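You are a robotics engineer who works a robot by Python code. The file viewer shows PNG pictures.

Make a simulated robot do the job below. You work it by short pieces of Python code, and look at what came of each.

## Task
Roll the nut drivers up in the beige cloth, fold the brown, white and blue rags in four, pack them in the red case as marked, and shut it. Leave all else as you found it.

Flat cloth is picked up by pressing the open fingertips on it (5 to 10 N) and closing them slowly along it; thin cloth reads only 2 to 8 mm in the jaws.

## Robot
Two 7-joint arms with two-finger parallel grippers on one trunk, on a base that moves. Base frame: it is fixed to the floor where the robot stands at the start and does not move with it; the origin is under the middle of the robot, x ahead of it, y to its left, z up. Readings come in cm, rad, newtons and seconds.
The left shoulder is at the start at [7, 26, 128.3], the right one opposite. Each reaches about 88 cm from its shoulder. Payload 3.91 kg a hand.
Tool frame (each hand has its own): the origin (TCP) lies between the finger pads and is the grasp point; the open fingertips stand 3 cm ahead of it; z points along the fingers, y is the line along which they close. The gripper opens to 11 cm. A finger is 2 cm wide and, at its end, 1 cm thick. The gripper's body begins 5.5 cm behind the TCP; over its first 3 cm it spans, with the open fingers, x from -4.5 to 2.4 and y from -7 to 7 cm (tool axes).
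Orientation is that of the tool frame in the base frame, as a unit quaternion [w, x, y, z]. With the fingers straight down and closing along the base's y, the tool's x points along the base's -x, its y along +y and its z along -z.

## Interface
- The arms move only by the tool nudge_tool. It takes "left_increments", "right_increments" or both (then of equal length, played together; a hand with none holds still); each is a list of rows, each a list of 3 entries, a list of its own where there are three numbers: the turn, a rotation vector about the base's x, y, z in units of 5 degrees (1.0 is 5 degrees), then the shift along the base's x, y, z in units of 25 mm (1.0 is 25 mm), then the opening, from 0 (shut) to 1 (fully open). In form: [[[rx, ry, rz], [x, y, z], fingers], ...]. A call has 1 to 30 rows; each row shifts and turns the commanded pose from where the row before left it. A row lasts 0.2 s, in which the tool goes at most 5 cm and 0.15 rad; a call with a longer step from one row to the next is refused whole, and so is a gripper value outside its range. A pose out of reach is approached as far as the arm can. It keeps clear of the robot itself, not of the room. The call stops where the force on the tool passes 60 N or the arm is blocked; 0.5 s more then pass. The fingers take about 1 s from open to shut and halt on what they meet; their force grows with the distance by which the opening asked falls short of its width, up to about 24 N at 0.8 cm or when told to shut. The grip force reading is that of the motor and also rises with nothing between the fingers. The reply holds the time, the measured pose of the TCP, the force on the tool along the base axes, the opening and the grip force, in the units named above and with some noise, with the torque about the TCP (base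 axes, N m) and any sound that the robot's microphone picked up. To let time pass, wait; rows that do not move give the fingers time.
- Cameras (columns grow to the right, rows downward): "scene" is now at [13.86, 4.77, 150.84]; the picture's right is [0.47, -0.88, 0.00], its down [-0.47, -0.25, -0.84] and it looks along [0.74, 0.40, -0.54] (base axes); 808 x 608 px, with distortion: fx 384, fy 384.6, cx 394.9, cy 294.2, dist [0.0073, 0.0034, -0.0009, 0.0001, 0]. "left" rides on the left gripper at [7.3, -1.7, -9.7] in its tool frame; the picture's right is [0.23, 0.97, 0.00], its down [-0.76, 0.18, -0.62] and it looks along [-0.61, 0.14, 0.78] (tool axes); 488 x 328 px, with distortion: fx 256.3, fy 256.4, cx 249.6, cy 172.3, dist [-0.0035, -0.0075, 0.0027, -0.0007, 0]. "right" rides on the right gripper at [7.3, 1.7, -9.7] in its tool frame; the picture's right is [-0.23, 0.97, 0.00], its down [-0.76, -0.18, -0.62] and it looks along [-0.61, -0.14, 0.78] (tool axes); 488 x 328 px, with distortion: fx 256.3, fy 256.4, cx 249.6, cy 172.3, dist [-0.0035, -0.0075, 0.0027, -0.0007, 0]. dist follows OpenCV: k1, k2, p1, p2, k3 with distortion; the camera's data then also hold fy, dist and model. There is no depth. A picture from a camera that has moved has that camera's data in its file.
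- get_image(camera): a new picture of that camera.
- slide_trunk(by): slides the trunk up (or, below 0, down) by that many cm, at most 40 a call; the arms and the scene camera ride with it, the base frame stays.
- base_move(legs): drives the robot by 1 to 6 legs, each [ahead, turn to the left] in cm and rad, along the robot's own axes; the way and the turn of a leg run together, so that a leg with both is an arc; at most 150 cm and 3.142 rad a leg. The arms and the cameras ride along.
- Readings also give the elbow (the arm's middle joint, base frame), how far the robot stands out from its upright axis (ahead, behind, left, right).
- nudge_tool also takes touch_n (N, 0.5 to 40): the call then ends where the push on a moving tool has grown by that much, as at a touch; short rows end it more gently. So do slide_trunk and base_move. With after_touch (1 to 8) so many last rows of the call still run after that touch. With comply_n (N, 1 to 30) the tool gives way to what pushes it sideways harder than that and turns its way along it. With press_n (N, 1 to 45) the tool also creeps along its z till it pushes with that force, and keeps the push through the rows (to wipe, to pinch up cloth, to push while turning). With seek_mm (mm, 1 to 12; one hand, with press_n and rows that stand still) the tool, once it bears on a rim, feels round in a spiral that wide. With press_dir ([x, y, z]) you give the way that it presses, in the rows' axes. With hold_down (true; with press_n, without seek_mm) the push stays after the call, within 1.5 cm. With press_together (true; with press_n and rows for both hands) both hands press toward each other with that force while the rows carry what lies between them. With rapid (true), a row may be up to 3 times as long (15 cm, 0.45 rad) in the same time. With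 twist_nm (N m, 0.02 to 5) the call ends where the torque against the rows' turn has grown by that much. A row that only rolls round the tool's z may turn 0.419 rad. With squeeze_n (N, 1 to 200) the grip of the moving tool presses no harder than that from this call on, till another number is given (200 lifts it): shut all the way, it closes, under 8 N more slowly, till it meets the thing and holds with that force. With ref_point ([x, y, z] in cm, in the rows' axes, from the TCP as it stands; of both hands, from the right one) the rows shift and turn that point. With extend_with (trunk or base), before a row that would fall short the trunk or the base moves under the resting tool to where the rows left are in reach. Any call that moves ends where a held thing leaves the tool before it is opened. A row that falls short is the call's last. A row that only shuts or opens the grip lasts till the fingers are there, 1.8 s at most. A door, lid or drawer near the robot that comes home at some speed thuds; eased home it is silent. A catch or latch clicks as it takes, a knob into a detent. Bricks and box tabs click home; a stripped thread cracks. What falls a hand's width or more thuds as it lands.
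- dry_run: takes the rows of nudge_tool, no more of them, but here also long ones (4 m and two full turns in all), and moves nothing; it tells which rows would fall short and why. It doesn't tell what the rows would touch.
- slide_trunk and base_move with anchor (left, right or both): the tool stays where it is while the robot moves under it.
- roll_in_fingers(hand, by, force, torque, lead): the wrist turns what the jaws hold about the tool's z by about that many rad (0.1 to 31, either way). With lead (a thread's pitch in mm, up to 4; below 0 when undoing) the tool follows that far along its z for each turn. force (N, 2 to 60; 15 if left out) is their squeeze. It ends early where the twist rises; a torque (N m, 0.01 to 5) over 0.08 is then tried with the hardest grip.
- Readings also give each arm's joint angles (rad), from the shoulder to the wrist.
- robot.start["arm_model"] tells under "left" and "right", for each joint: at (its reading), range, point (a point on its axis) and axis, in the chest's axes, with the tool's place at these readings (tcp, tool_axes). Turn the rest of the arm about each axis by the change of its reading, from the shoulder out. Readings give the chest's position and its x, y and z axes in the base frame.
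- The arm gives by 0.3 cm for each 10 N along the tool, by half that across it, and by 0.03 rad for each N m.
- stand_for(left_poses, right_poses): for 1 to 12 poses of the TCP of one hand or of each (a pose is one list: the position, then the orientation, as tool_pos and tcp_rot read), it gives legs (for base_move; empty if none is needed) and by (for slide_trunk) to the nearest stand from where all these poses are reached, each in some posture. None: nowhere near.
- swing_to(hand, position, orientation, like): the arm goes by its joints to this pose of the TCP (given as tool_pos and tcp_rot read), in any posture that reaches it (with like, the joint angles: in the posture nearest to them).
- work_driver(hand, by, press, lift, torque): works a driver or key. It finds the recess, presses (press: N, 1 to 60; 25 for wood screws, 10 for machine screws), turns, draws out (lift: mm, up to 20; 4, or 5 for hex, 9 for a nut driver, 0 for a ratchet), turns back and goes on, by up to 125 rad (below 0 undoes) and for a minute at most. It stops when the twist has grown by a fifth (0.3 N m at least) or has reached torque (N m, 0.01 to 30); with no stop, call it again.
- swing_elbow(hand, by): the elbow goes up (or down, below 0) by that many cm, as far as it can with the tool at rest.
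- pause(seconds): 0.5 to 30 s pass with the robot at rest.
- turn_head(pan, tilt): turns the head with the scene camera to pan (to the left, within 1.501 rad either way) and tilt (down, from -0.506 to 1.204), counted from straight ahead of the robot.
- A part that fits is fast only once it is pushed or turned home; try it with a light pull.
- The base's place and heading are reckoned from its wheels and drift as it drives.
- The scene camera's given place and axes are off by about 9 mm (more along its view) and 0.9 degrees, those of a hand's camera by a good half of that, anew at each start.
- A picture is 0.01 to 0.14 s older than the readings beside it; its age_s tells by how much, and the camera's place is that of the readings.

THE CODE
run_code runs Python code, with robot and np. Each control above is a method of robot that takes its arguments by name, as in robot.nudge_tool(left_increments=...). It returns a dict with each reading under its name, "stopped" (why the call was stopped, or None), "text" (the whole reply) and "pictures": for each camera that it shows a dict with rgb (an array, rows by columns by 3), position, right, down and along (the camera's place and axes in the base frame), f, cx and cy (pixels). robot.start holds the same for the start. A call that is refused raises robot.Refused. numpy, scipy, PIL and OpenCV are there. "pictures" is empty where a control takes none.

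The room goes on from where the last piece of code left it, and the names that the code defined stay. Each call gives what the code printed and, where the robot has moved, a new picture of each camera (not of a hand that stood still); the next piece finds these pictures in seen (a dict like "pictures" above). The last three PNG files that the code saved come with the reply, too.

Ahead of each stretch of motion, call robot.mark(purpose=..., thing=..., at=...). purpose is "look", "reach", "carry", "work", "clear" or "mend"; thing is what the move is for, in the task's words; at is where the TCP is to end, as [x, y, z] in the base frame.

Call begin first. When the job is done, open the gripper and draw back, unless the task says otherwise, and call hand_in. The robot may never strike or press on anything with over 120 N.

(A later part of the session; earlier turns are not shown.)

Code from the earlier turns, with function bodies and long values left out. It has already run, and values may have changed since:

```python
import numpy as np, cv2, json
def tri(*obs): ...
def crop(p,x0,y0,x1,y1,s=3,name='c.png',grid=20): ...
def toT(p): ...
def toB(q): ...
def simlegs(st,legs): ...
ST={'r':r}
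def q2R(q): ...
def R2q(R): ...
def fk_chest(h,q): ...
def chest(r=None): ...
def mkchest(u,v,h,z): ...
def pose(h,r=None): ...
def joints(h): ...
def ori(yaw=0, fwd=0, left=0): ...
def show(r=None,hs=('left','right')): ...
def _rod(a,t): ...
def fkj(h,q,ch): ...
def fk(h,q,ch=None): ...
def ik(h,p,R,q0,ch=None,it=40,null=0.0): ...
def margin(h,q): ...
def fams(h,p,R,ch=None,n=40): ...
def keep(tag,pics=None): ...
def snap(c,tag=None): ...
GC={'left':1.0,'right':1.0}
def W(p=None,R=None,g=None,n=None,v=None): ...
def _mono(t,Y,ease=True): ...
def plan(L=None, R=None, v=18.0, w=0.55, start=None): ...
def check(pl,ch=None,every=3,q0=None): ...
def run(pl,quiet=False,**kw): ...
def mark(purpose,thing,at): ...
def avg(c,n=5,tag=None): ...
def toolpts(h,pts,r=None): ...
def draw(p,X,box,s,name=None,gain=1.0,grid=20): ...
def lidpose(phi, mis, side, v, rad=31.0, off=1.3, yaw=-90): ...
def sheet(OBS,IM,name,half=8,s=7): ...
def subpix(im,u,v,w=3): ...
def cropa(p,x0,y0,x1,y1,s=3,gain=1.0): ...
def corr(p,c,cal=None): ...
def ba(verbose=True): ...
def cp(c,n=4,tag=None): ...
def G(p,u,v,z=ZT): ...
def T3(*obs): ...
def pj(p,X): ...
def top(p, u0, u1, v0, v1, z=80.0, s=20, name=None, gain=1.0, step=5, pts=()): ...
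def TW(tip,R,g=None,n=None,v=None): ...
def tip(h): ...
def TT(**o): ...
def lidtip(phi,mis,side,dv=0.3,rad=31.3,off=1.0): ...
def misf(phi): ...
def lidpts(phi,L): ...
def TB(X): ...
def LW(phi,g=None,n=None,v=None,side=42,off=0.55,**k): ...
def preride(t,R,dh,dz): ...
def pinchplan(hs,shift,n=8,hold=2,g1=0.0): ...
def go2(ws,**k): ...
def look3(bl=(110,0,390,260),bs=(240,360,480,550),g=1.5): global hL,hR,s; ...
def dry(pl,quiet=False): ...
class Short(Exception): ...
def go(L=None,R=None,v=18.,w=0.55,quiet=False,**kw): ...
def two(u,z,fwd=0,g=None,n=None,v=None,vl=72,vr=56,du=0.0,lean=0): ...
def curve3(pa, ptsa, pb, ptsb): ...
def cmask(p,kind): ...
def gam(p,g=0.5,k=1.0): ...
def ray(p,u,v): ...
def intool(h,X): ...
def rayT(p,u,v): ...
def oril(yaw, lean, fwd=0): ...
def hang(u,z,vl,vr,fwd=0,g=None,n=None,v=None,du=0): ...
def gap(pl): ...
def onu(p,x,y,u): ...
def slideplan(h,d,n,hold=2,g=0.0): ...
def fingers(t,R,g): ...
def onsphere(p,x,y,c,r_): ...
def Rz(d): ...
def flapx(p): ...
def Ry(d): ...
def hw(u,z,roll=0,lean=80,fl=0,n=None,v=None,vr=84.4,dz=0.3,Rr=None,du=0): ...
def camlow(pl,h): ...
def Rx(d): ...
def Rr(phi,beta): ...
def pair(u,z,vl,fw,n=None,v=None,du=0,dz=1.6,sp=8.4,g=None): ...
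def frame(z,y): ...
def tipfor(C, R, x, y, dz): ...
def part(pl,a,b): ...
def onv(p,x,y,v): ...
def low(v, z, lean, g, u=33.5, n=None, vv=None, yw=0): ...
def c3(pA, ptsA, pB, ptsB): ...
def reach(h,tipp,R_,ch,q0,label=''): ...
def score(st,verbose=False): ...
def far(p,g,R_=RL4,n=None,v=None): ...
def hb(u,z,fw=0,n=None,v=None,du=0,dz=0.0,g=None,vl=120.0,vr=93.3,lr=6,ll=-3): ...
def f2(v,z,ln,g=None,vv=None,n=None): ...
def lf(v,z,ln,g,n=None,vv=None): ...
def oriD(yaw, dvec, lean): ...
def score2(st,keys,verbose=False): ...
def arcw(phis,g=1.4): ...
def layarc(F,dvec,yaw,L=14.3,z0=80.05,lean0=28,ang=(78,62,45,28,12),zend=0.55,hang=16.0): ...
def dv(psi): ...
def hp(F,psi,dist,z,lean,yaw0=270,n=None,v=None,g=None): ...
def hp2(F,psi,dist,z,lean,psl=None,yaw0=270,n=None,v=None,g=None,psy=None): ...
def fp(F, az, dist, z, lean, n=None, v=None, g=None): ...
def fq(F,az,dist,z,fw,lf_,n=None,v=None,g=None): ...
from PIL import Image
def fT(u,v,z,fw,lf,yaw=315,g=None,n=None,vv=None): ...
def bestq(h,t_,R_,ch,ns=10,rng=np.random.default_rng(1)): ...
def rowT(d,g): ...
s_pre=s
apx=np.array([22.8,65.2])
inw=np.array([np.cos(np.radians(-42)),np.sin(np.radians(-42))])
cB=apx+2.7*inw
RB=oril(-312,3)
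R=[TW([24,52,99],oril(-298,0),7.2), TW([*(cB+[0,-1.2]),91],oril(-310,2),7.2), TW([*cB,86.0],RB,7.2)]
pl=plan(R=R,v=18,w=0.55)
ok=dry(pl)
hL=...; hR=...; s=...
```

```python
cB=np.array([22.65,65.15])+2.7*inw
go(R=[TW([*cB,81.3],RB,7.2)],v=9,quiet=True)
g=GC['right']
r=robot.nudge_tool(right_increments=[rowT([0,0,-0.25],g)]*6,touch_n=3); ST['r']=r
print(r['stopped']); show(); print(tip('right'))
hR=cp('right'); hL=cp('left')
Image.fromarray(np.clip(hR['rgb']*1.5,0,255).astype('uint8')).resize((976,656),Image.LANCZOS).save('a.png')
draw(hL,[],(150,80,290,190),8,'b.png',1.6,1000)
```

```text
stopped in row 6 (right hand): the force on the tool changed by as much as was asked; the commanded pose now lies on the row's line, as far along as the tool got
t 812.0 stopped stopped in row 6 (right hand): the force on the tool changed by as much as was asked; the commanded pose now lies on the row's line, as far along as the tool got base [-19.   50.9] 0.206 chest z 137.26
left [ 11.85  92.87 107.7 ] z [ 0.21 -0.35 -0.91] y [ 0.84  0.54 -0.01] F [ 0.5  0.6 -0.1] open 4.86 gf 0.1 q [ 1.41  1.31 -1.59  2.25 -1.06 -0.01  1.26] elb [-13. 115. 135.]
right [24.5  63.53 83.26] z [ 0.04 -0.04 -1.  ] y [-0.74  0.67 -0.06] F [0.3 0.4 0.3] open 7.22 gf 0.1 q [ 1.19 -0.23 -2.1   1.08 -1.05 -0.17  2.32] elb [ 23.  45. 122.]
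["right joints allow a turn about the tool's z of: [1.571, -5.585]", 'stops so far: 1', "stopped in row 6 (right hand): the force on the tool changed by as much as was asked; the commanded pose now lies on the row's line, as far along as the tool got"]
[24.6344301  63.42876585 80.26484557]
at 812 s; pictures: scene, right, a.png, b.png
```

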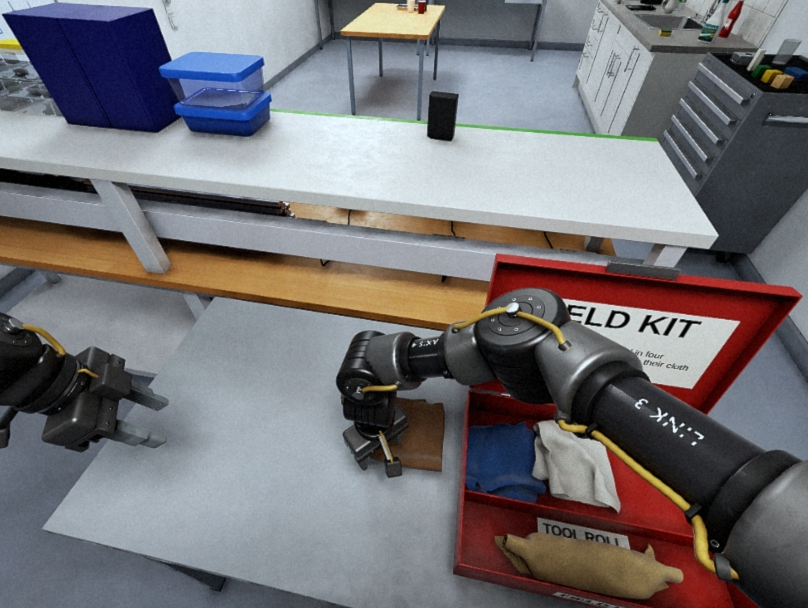

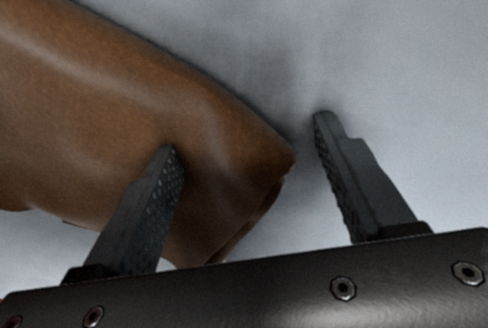

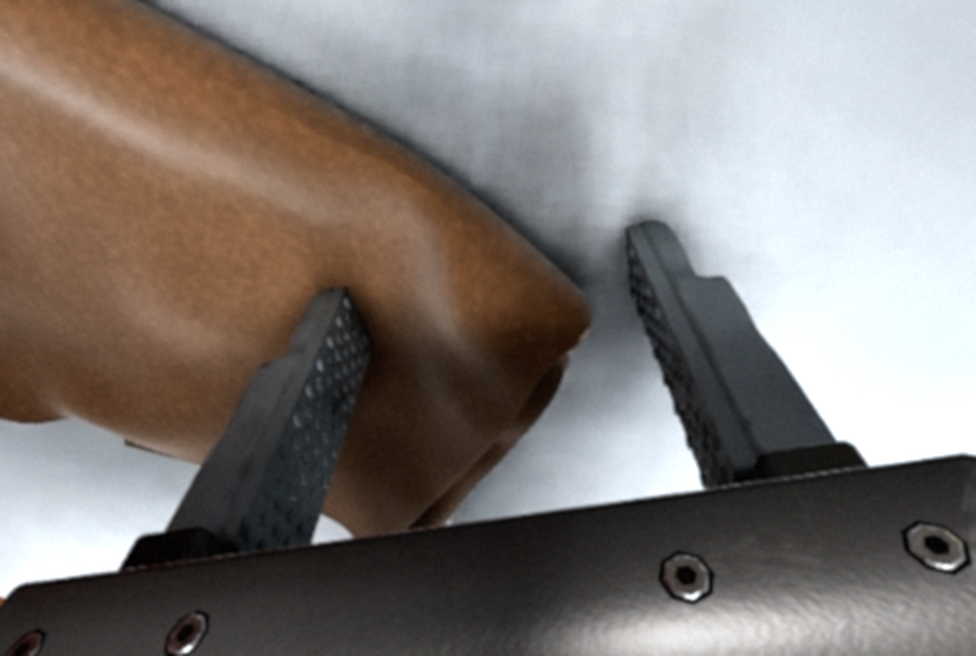

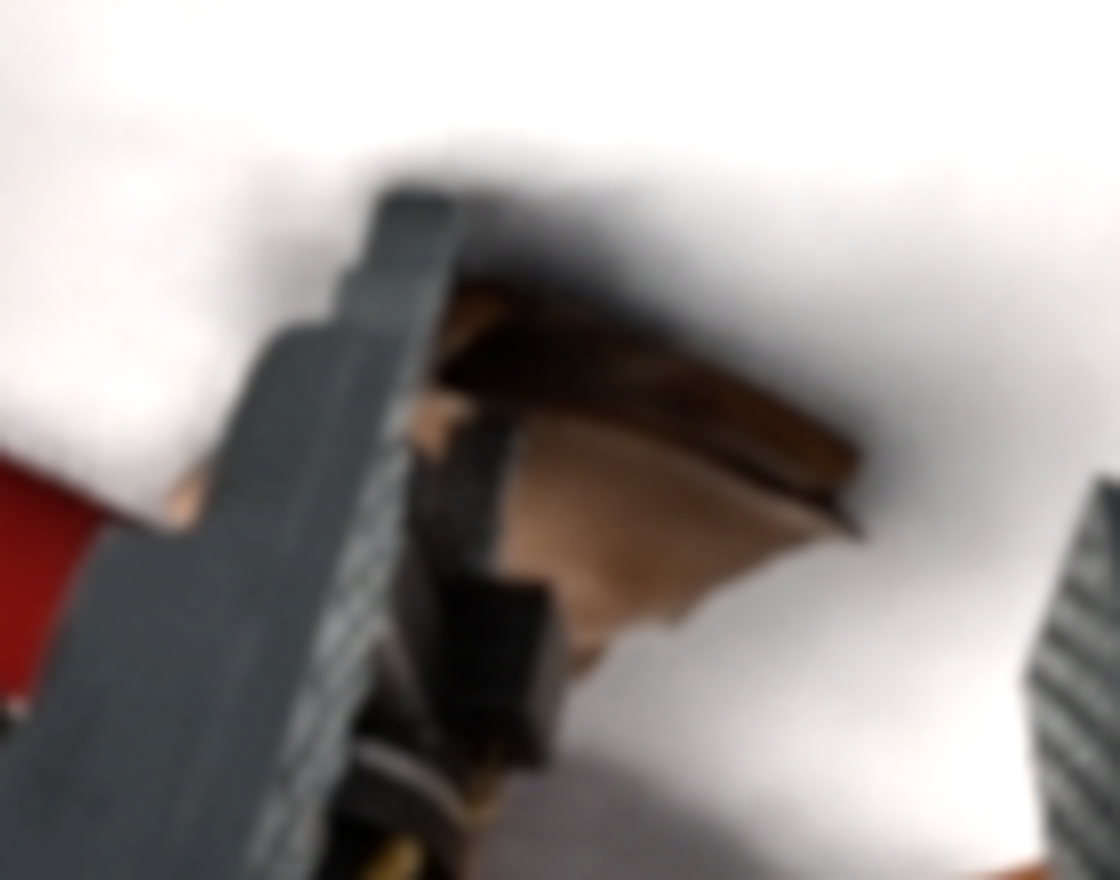

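```python
i3=np.array([*inw,0.])
pl=pinchplan(['right'],{'right':2.0*i3},n=6,hold=2,g1=3.2); pl['right']['rows']=pl['right']['rows'][:-1]
run(pl,press_n=5)
print(GC)
hR=cp('right')
Image.fromarray(np.clip(hR['rgb']*1.5,0,255).astype('uint8')).resize((976,656),Image.LANCZOS).save('a.png')
pl=pinchplan(['right'],{'right':1.3*i3},n=5,hold=0,g1=0)
run(pl,press_n=3)
print(tip('right'))
hR=cp('right'); hL=cp('left')
Image.fromarray(np.clip(hR['rgb']*1.5,0,255).astype('uint8')).resize((976,656),Image.LANCZOS).save('b.png')
draw(hL,[],(150,80,290,190),8,'c.png',1.6,1000)
```

```text
t 814.0 stopped None base [-19.   50.9] 0.206 chest z 137.27
right [25.99 62.22 83.21] z [ 0.05 -0.04 -1.  ] y [-0.74  0.67 -0.06] F [-1.2  1.5  5.2] open 3.1 gf 0.1 q [ 1.2  -0.2  -2.1   1.08 -1.04 -0.17  2.28] elb [ 24.  44. 122.]
["right joints allow a turn about the tool's z of: [1.92, -5.585]", 'stops so far: 1']
{'left': 0.45454545454545453, 'right': 0.29090909090909095}
t 815.6 stopped None base [-19.   50.9] 0.206 chest z 137.27
right [26.94 61.3  83.32] z [ 0.04 -0.04 -1.  ] y [-0.74  0.67 -0.06] F [-0.6  1.   2.5] open 0.59 gf 3.3 q [ 1.21 -0.17 -2.1   1.08 -1.04 -0.16  2.26] elb [ 24.  43. 123.]
["right joints allow a turn about the tool's z of: [2.094, -5.585]", 'stops so far: 1']
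[27.07254077 61.19743543 80.32485121]
at 816 s; pictures: scene, right, a.png, b.png, c.png
```

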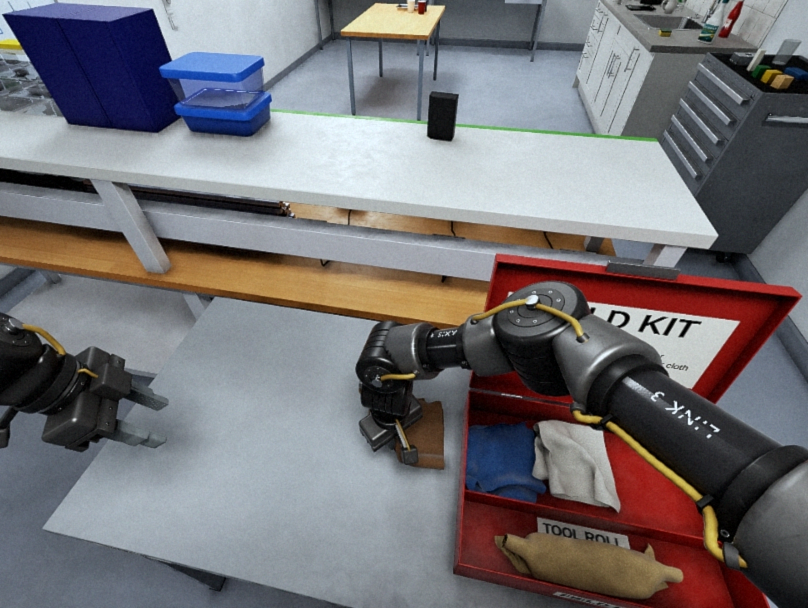

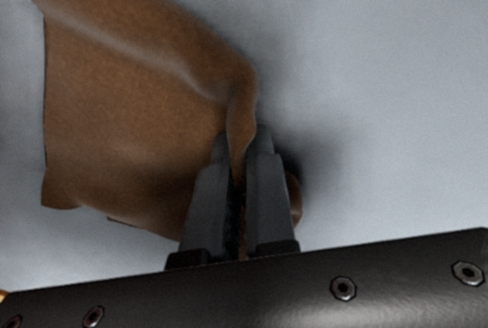

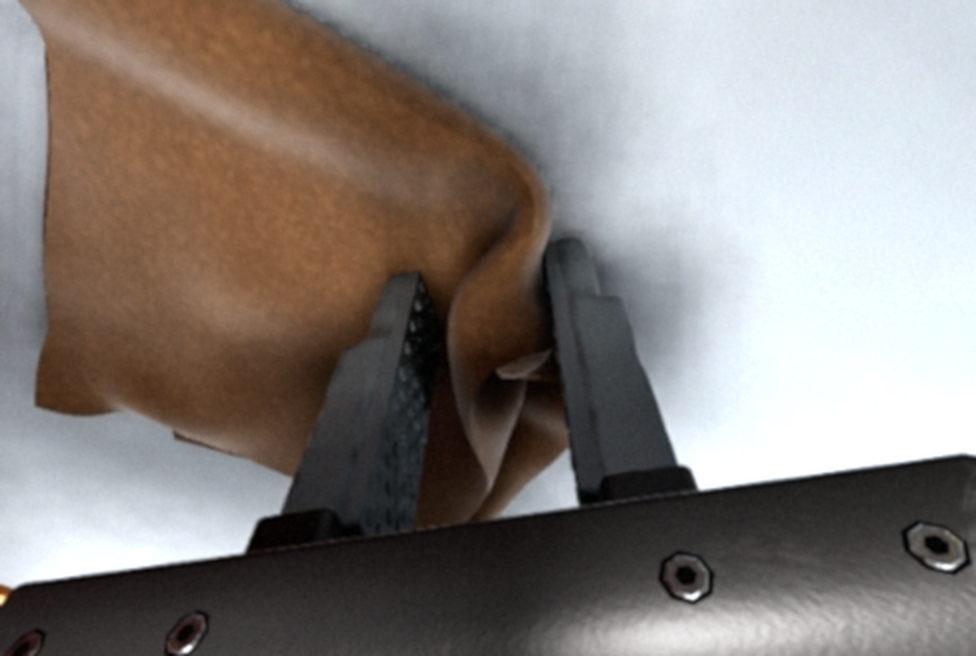

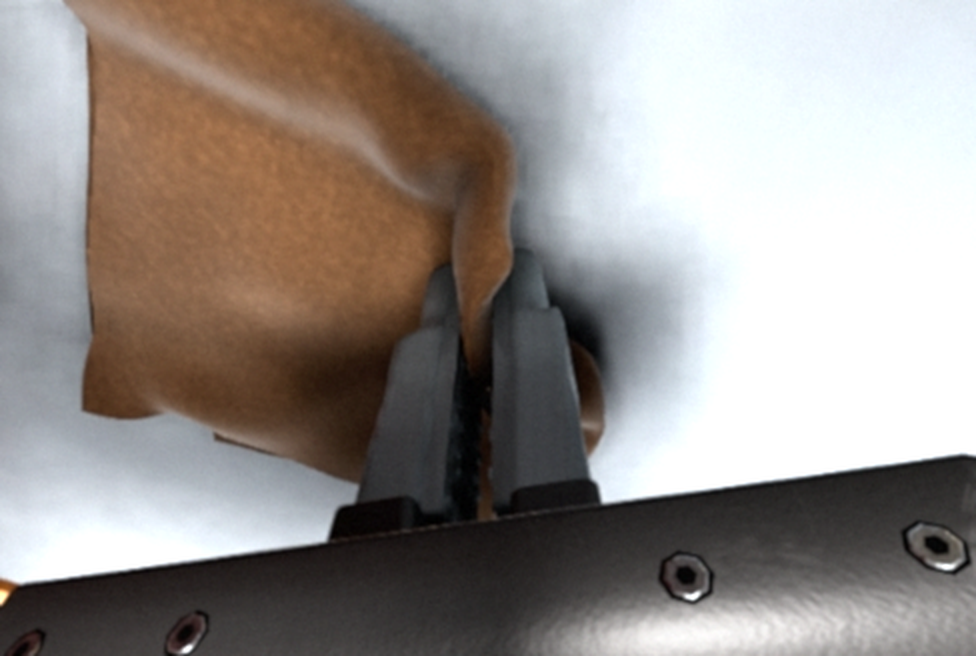

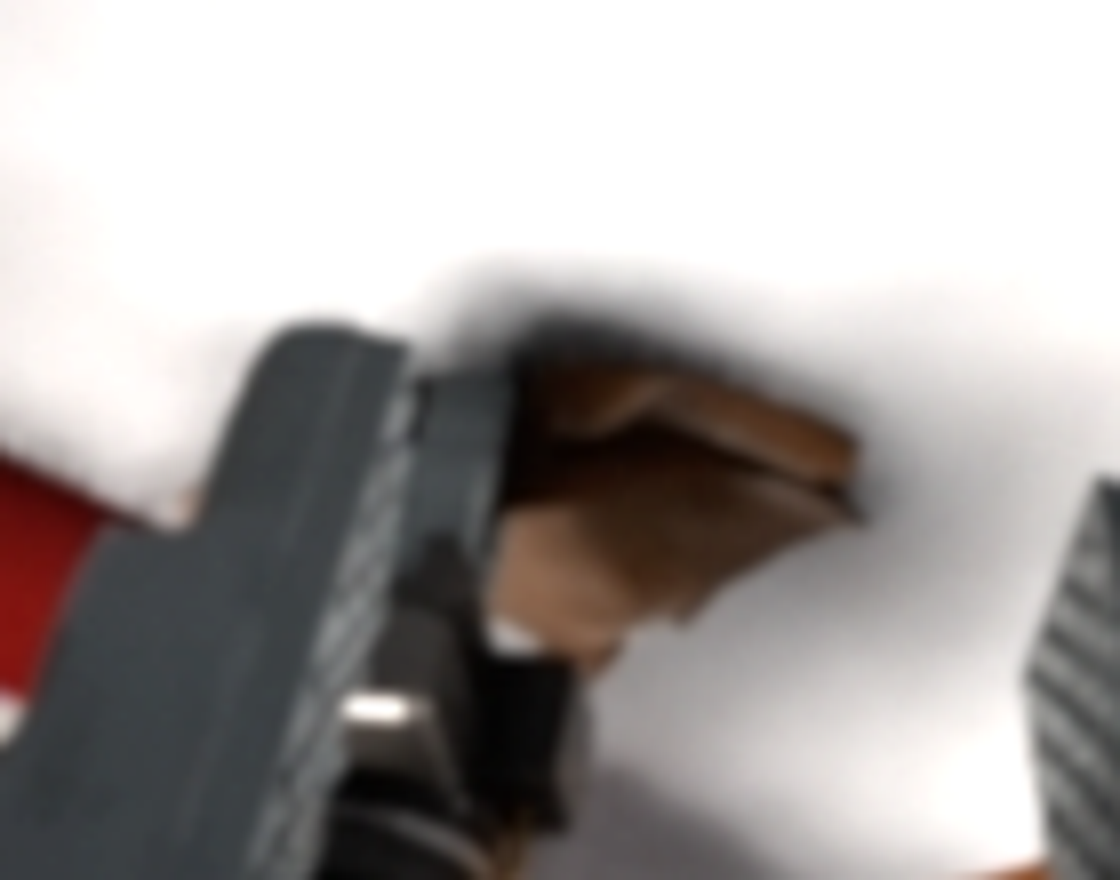

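```python
t0=tip('right').copy(); t0B=t0.copy()
mark('carry','brown rag',[29,13,85])
R=[W(n=2,g=0), TW(t0+1.2*i3+[0,0,5],RB,0,v=7)]
go(R=R,v=8)
s=cp('scene'); hR=cp('right'); hL=cp('left')
Image.fromarray(np.clip(hR['rgb']*1.5,0,255).astype('uint8')).resize((976,656),Image.LANCZOS).save('a.png')
draw(hL,[],(150,80,290,190),8,'b.png',1.8,1000)
draw(s,[],(340,380,470,490),8,'c.png',1.6,1000)
```

```text
t 817.2 stopped None base [-19.   50.9] 0.206 chest z 137.26
right [27.94 60.42 88.19] z [ 0.04 -0.04 -1.  ] y [-0.74  0.67 -0.05] F [ 0.3  0.6 -0.5] open 0.4 gf 23.8 q [ 1.3  -0.1  -2.02  1.23 -1.13 -0.16  2.32] elb [ 27.  41. 126.]
["right joints allow a turn about the tool's z of: [0.873, -5.585]", 'stops so far: 1']
at 817 s; pictures: scene, right, a.png, b.png, c.png
```

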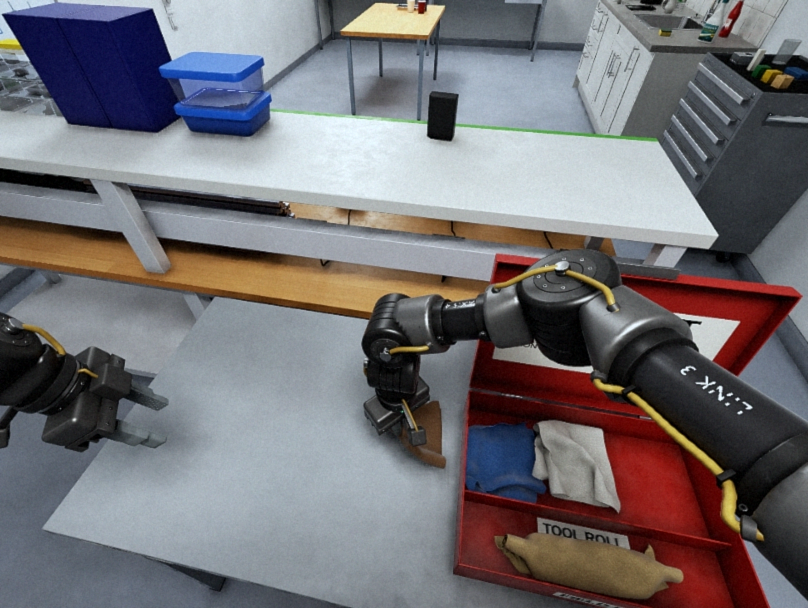

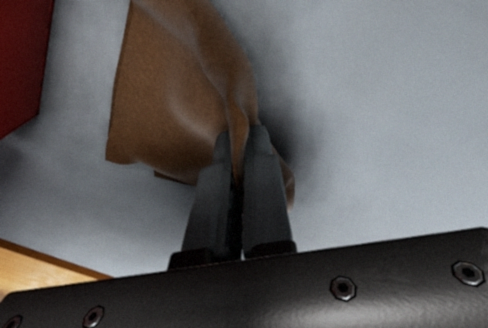

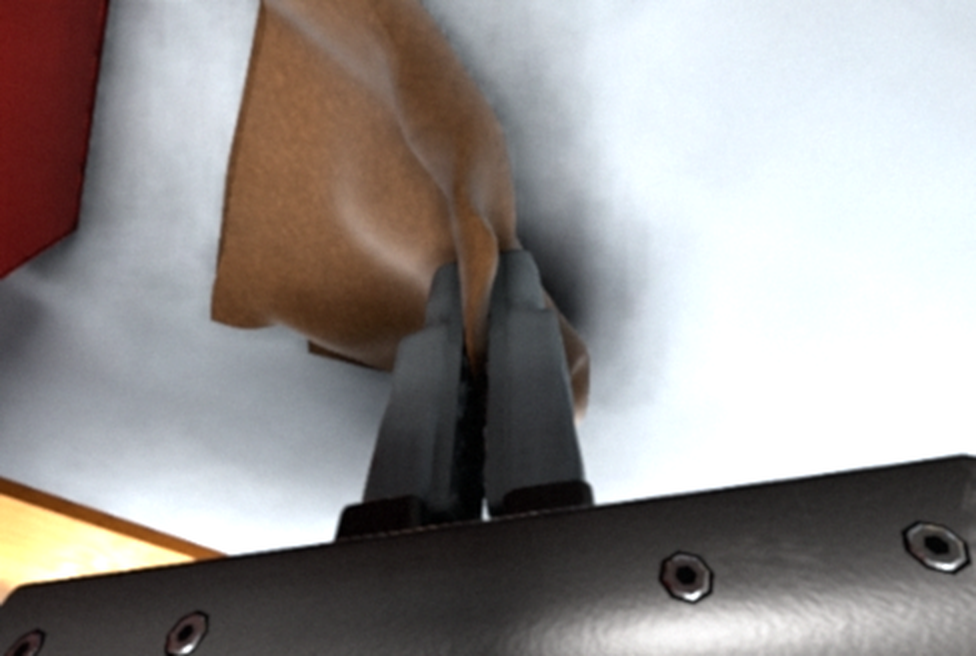

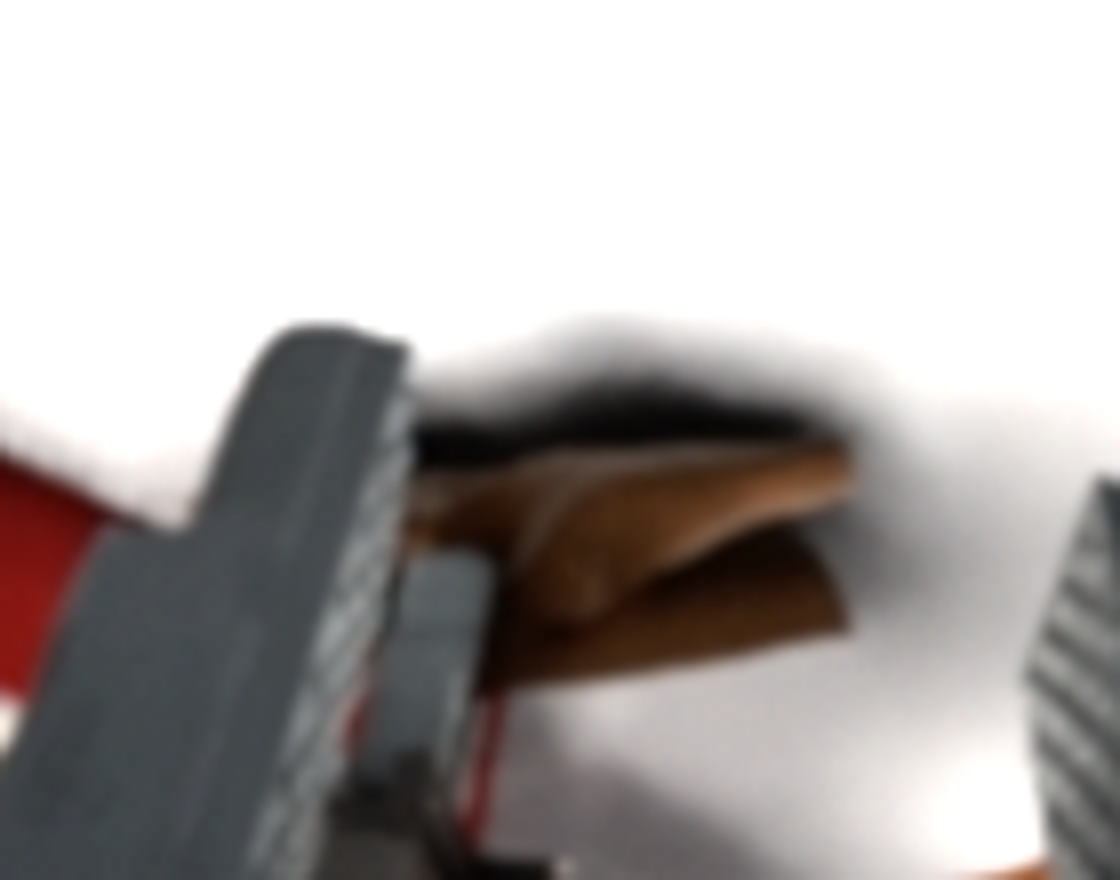

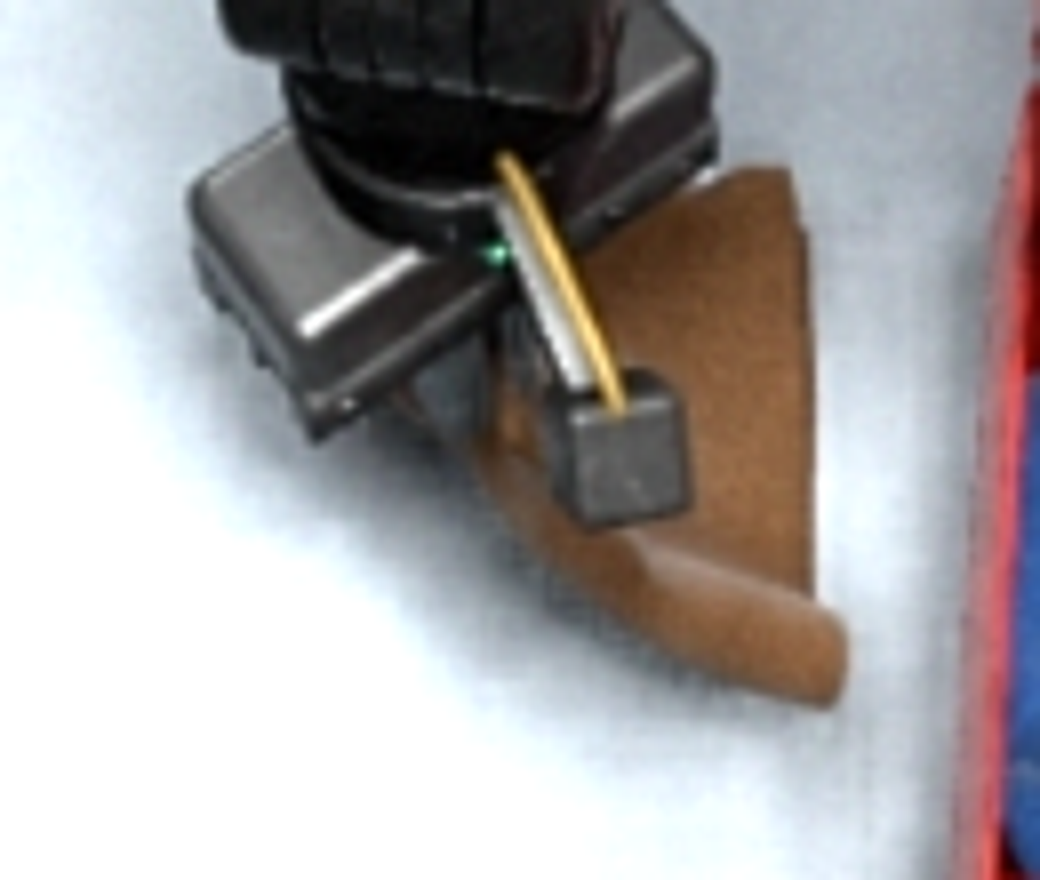

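```python
t1=tip('right').copy()
R=[TW(t1+2.6*i3+[0,0,6],RB,0), TW(t1+5.6*i3+[0,0,14.5],oril(-310,1),0), TW([29.5,54.5,106.5],oril(-298,0),0)]
pl=plan(R=R,v=10,w=0.4); check(pl)
if dry(pl):
    run(pl)
    s=cp('scene'); hR=cp('right'); hL=cp('left')
    Image.fromarray(np.clip(hR['rgb']*1.5,0,255).astype('uint8')).resize((976,656),Image.LANCZOS).save('a.png')
    draw(hL,[],(150,100,330,260),6,'b.png',1.8,1000)
    draw(s,[],(360,290,520,470),6,'c.png',1.6,1000)
```

```text
right rows 13 worst (np.float64(0.0), 13) min margin 0.19 q end [ 1.78  0.14 -1.93  1.78 -1.21  0.13  2.32] elbow [ 26.  32. 125.] [ 30.  40. 144.]
DRY(x1): ['every row is in reach']
t 820.4 stopped None base [-19.   50.9] 0.206 chest z 137.1
right [ 29.5   54.49 109.52] z [ 0. -0. -1.] y [-0.88  0.47 -0.  ] F [ 0.5  0.7 -0.7] open 0.4 gf 23.7 q [ 1.79  0.14 -1.94  1.78 -1.2   0.14  2.33] elb [ 30.  32. 144.]
["right joints allow a turn about the tool's z of: [0.698, -5.411]", 'stops so far: 1']
at 821 s; pictures: scene, right, a.png, b.png, c.png
```

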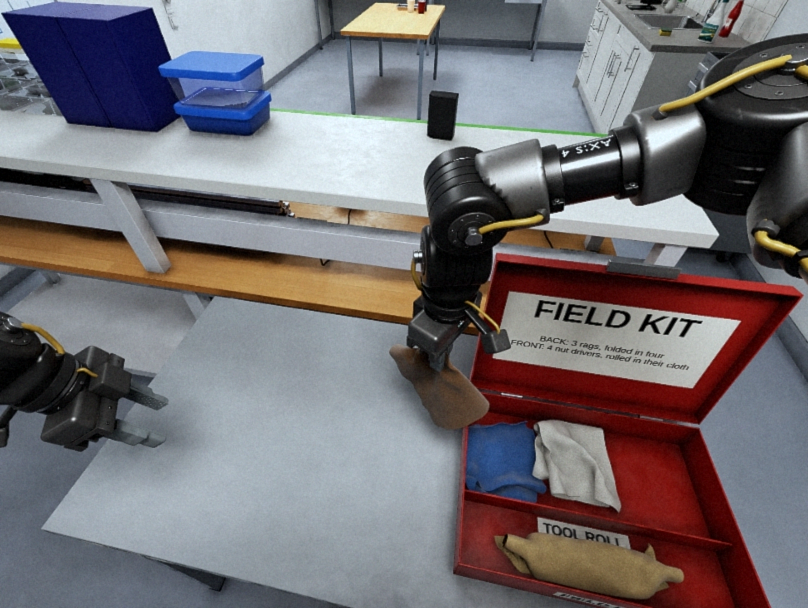

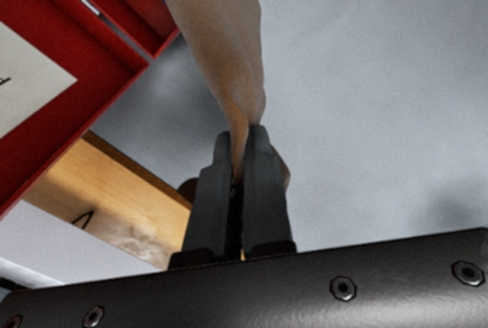

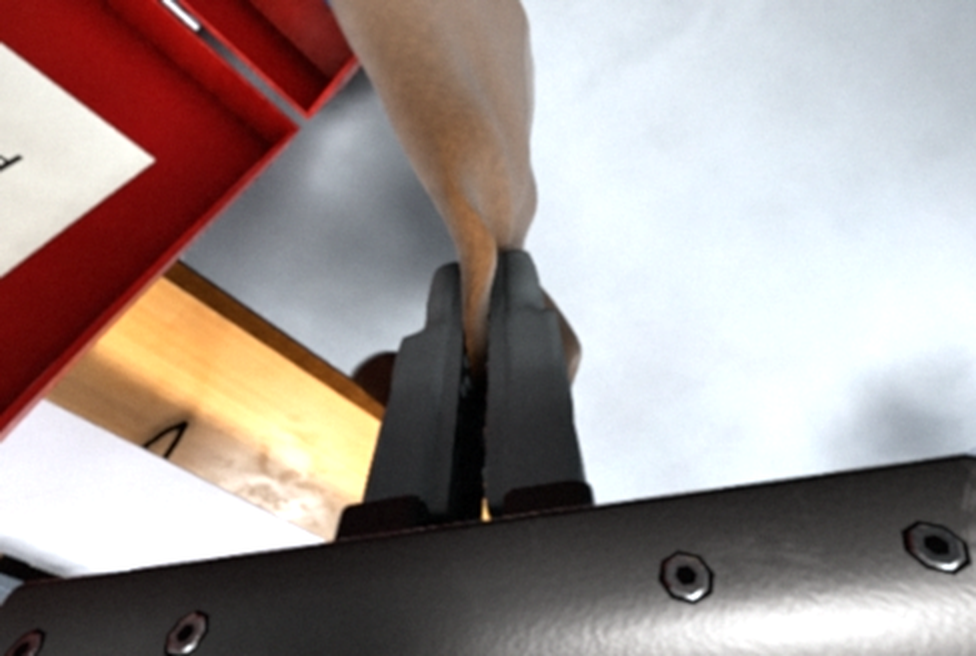

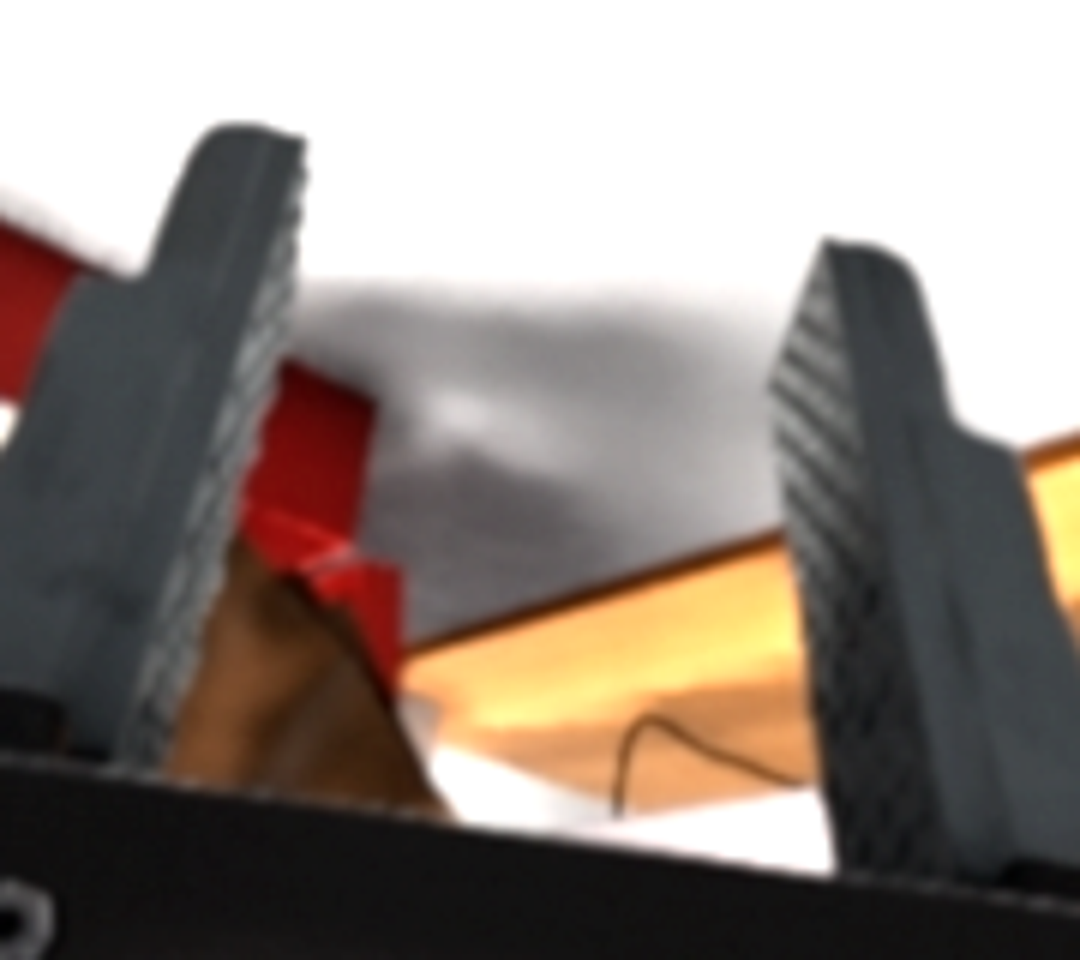

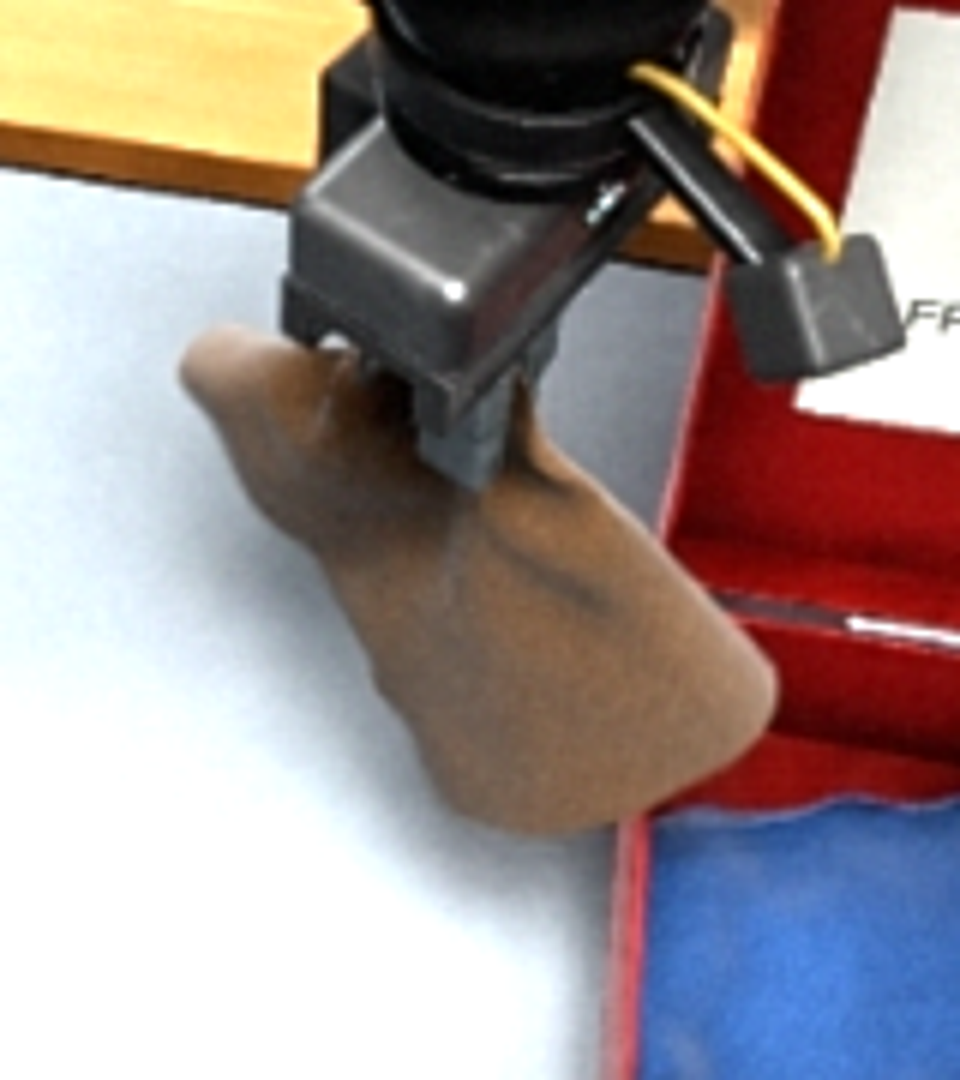

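```python
print(onv(hL,189.7,189.2,54), dv(-45))
Fb=(36.0,20.8)
def kb(psi,dist,z,lean,**k): return hp2(Fb,psi,dist,z,lean,yaw0=-270,**k)
K=[TW([29.5,40,106],oril(-280,0),0), TW([31.5,25,104],oril(-260,2),0), kb(-18,2.5,99.5,8)]
K2=[kb(-18,2.0,95,14),kb(-24,5,93.7,24),kb(-33,8.8,92,26),kb(-40,11.7,89.5,22),kb(-44,13.7,86.3,15),kb(-45,15,82.3,5)]
for k in K+K2: print((k['p']+3*k['R'][:,2]).round(1),k['R'][:,2].round(2),k['R'][:,1].round(2),'cam',(k['p']+k['R']@[7.3,1.7,-9.7]).round(1))
pl=plan(R=K+K2,v=14,w=0.45); check(pl); dry(pl)
```

```text
[29.56 54.   91.49] (np.float64(-0.7071067811865476), np.float64(-0.7071067811865475))
[ 29.5  40.  106. ] [ 0.  0. -1.] [-0.98  0.17  0.  ] cam [ 26.6  33.1 118.7]
[ 31.5  25.  104. ] [ 0.03  0.01 -1.  ] [-0.98 -0.17 -0.03] cam [ 30.7  17.4 116.6]
[33.6 20.  99.5] [ 0.13  0.04 -0.99] [-0.94 -0.31 -0.14] cam [ 32.6  12.  111.8]
[34.1 20.2 95. ] [ 0.23  0.07 -0.97] [-0.92 -0.3  -0.24] cam [ 31.9  11.8 106.9]
[31.4 18.8 93.7] [ 0.37  0.17 -0.91] [-0.83 -0.37 -0.41] cam [ 28.3   9.4 104.6]
[28.6 16.  92. ] [ 0.37  0.24 -0.9 ] [-0.75 -0.49 -0.44] cam [ 26.6   6.  102.7]
[27.  13.3 89.5] [ 0.29  0.24 -0.93] [-0.71 -0.6  -0.37] cam [ 26.9   3.6 100.6]
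[26.1 11.3 86.3] [ 0.19  0.18 -0.97] [-0.69 -0.67 -0.26] cam [27.7  2.6 98.1]
[25.4 10.2 82.3] [ 0.06  0.06 -1.  ] [-0.7  -0.7  -0.09] cam [28.6  3.1 94.8]
right rows 28 worst (np.float64(0.0), 28) min margin 0.24 q end [ 0.81  1.25 -1.58  1.74 -0.78 -0.31 -0.23] elbow [  7.  -8. 127.] [ 30.  32. 145.]
DRY(x1): ['every row is in reach']
at 822 s; pictures: scene
```

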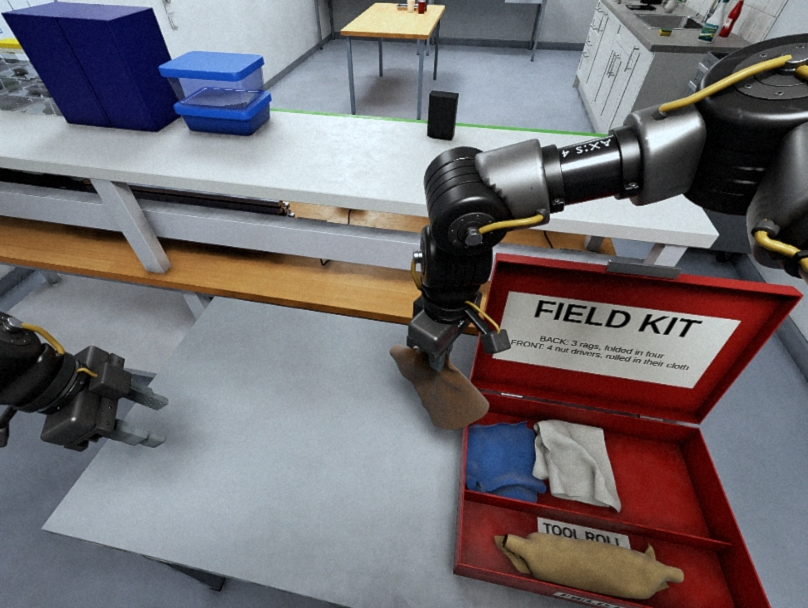

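```python
K=[TW([29.5,40,106],oril(-280,0),0), TW([31,26,104],oril(-260,2),0), kb(-18,3.2,100,8)]
pl=plan(R=K,v=14,w=0.45)
mark('carry','brown rag',[25.2,10,85.3])
run(pl)
r=robot.pause(seconds=0.5); ST['r']=r
s=cp('scene'); hR=cp('right'); hL=cp('left')
Image.fromarray(np.clip(hR['rgb']*1.5,0,255).astype('uint8')).resize((976,656),Image.LANCZOS).save('a.png')
draw(s,[],(540,330,760,560),5,'b.png',1.6,20)
draw(hL,[],(60,110,220,230),7,'c.png',1.8,10)
```

```text
t 825.0 stopped None base [-19.   50.9] 0.206 chest z 137.06
right [ 32.6   19.65 102.93] z [ 0.13  0.04 -0.99] y [-0.94 -0.31 -0.14] F [ 0.1  0.8 -0.4] open 0.4 gf 24.0 q [ 1.76  1.08 -2.17  2.05 -1.05 -0.21  0.8 ] elb [ 20.  -0. 139.]
["right joints allow a turn about the tool's z of: [2.094, -3.84]", 'stops so far: 1']
at 826 s; pictures: scene, right, a.png, b.png, c.png
```

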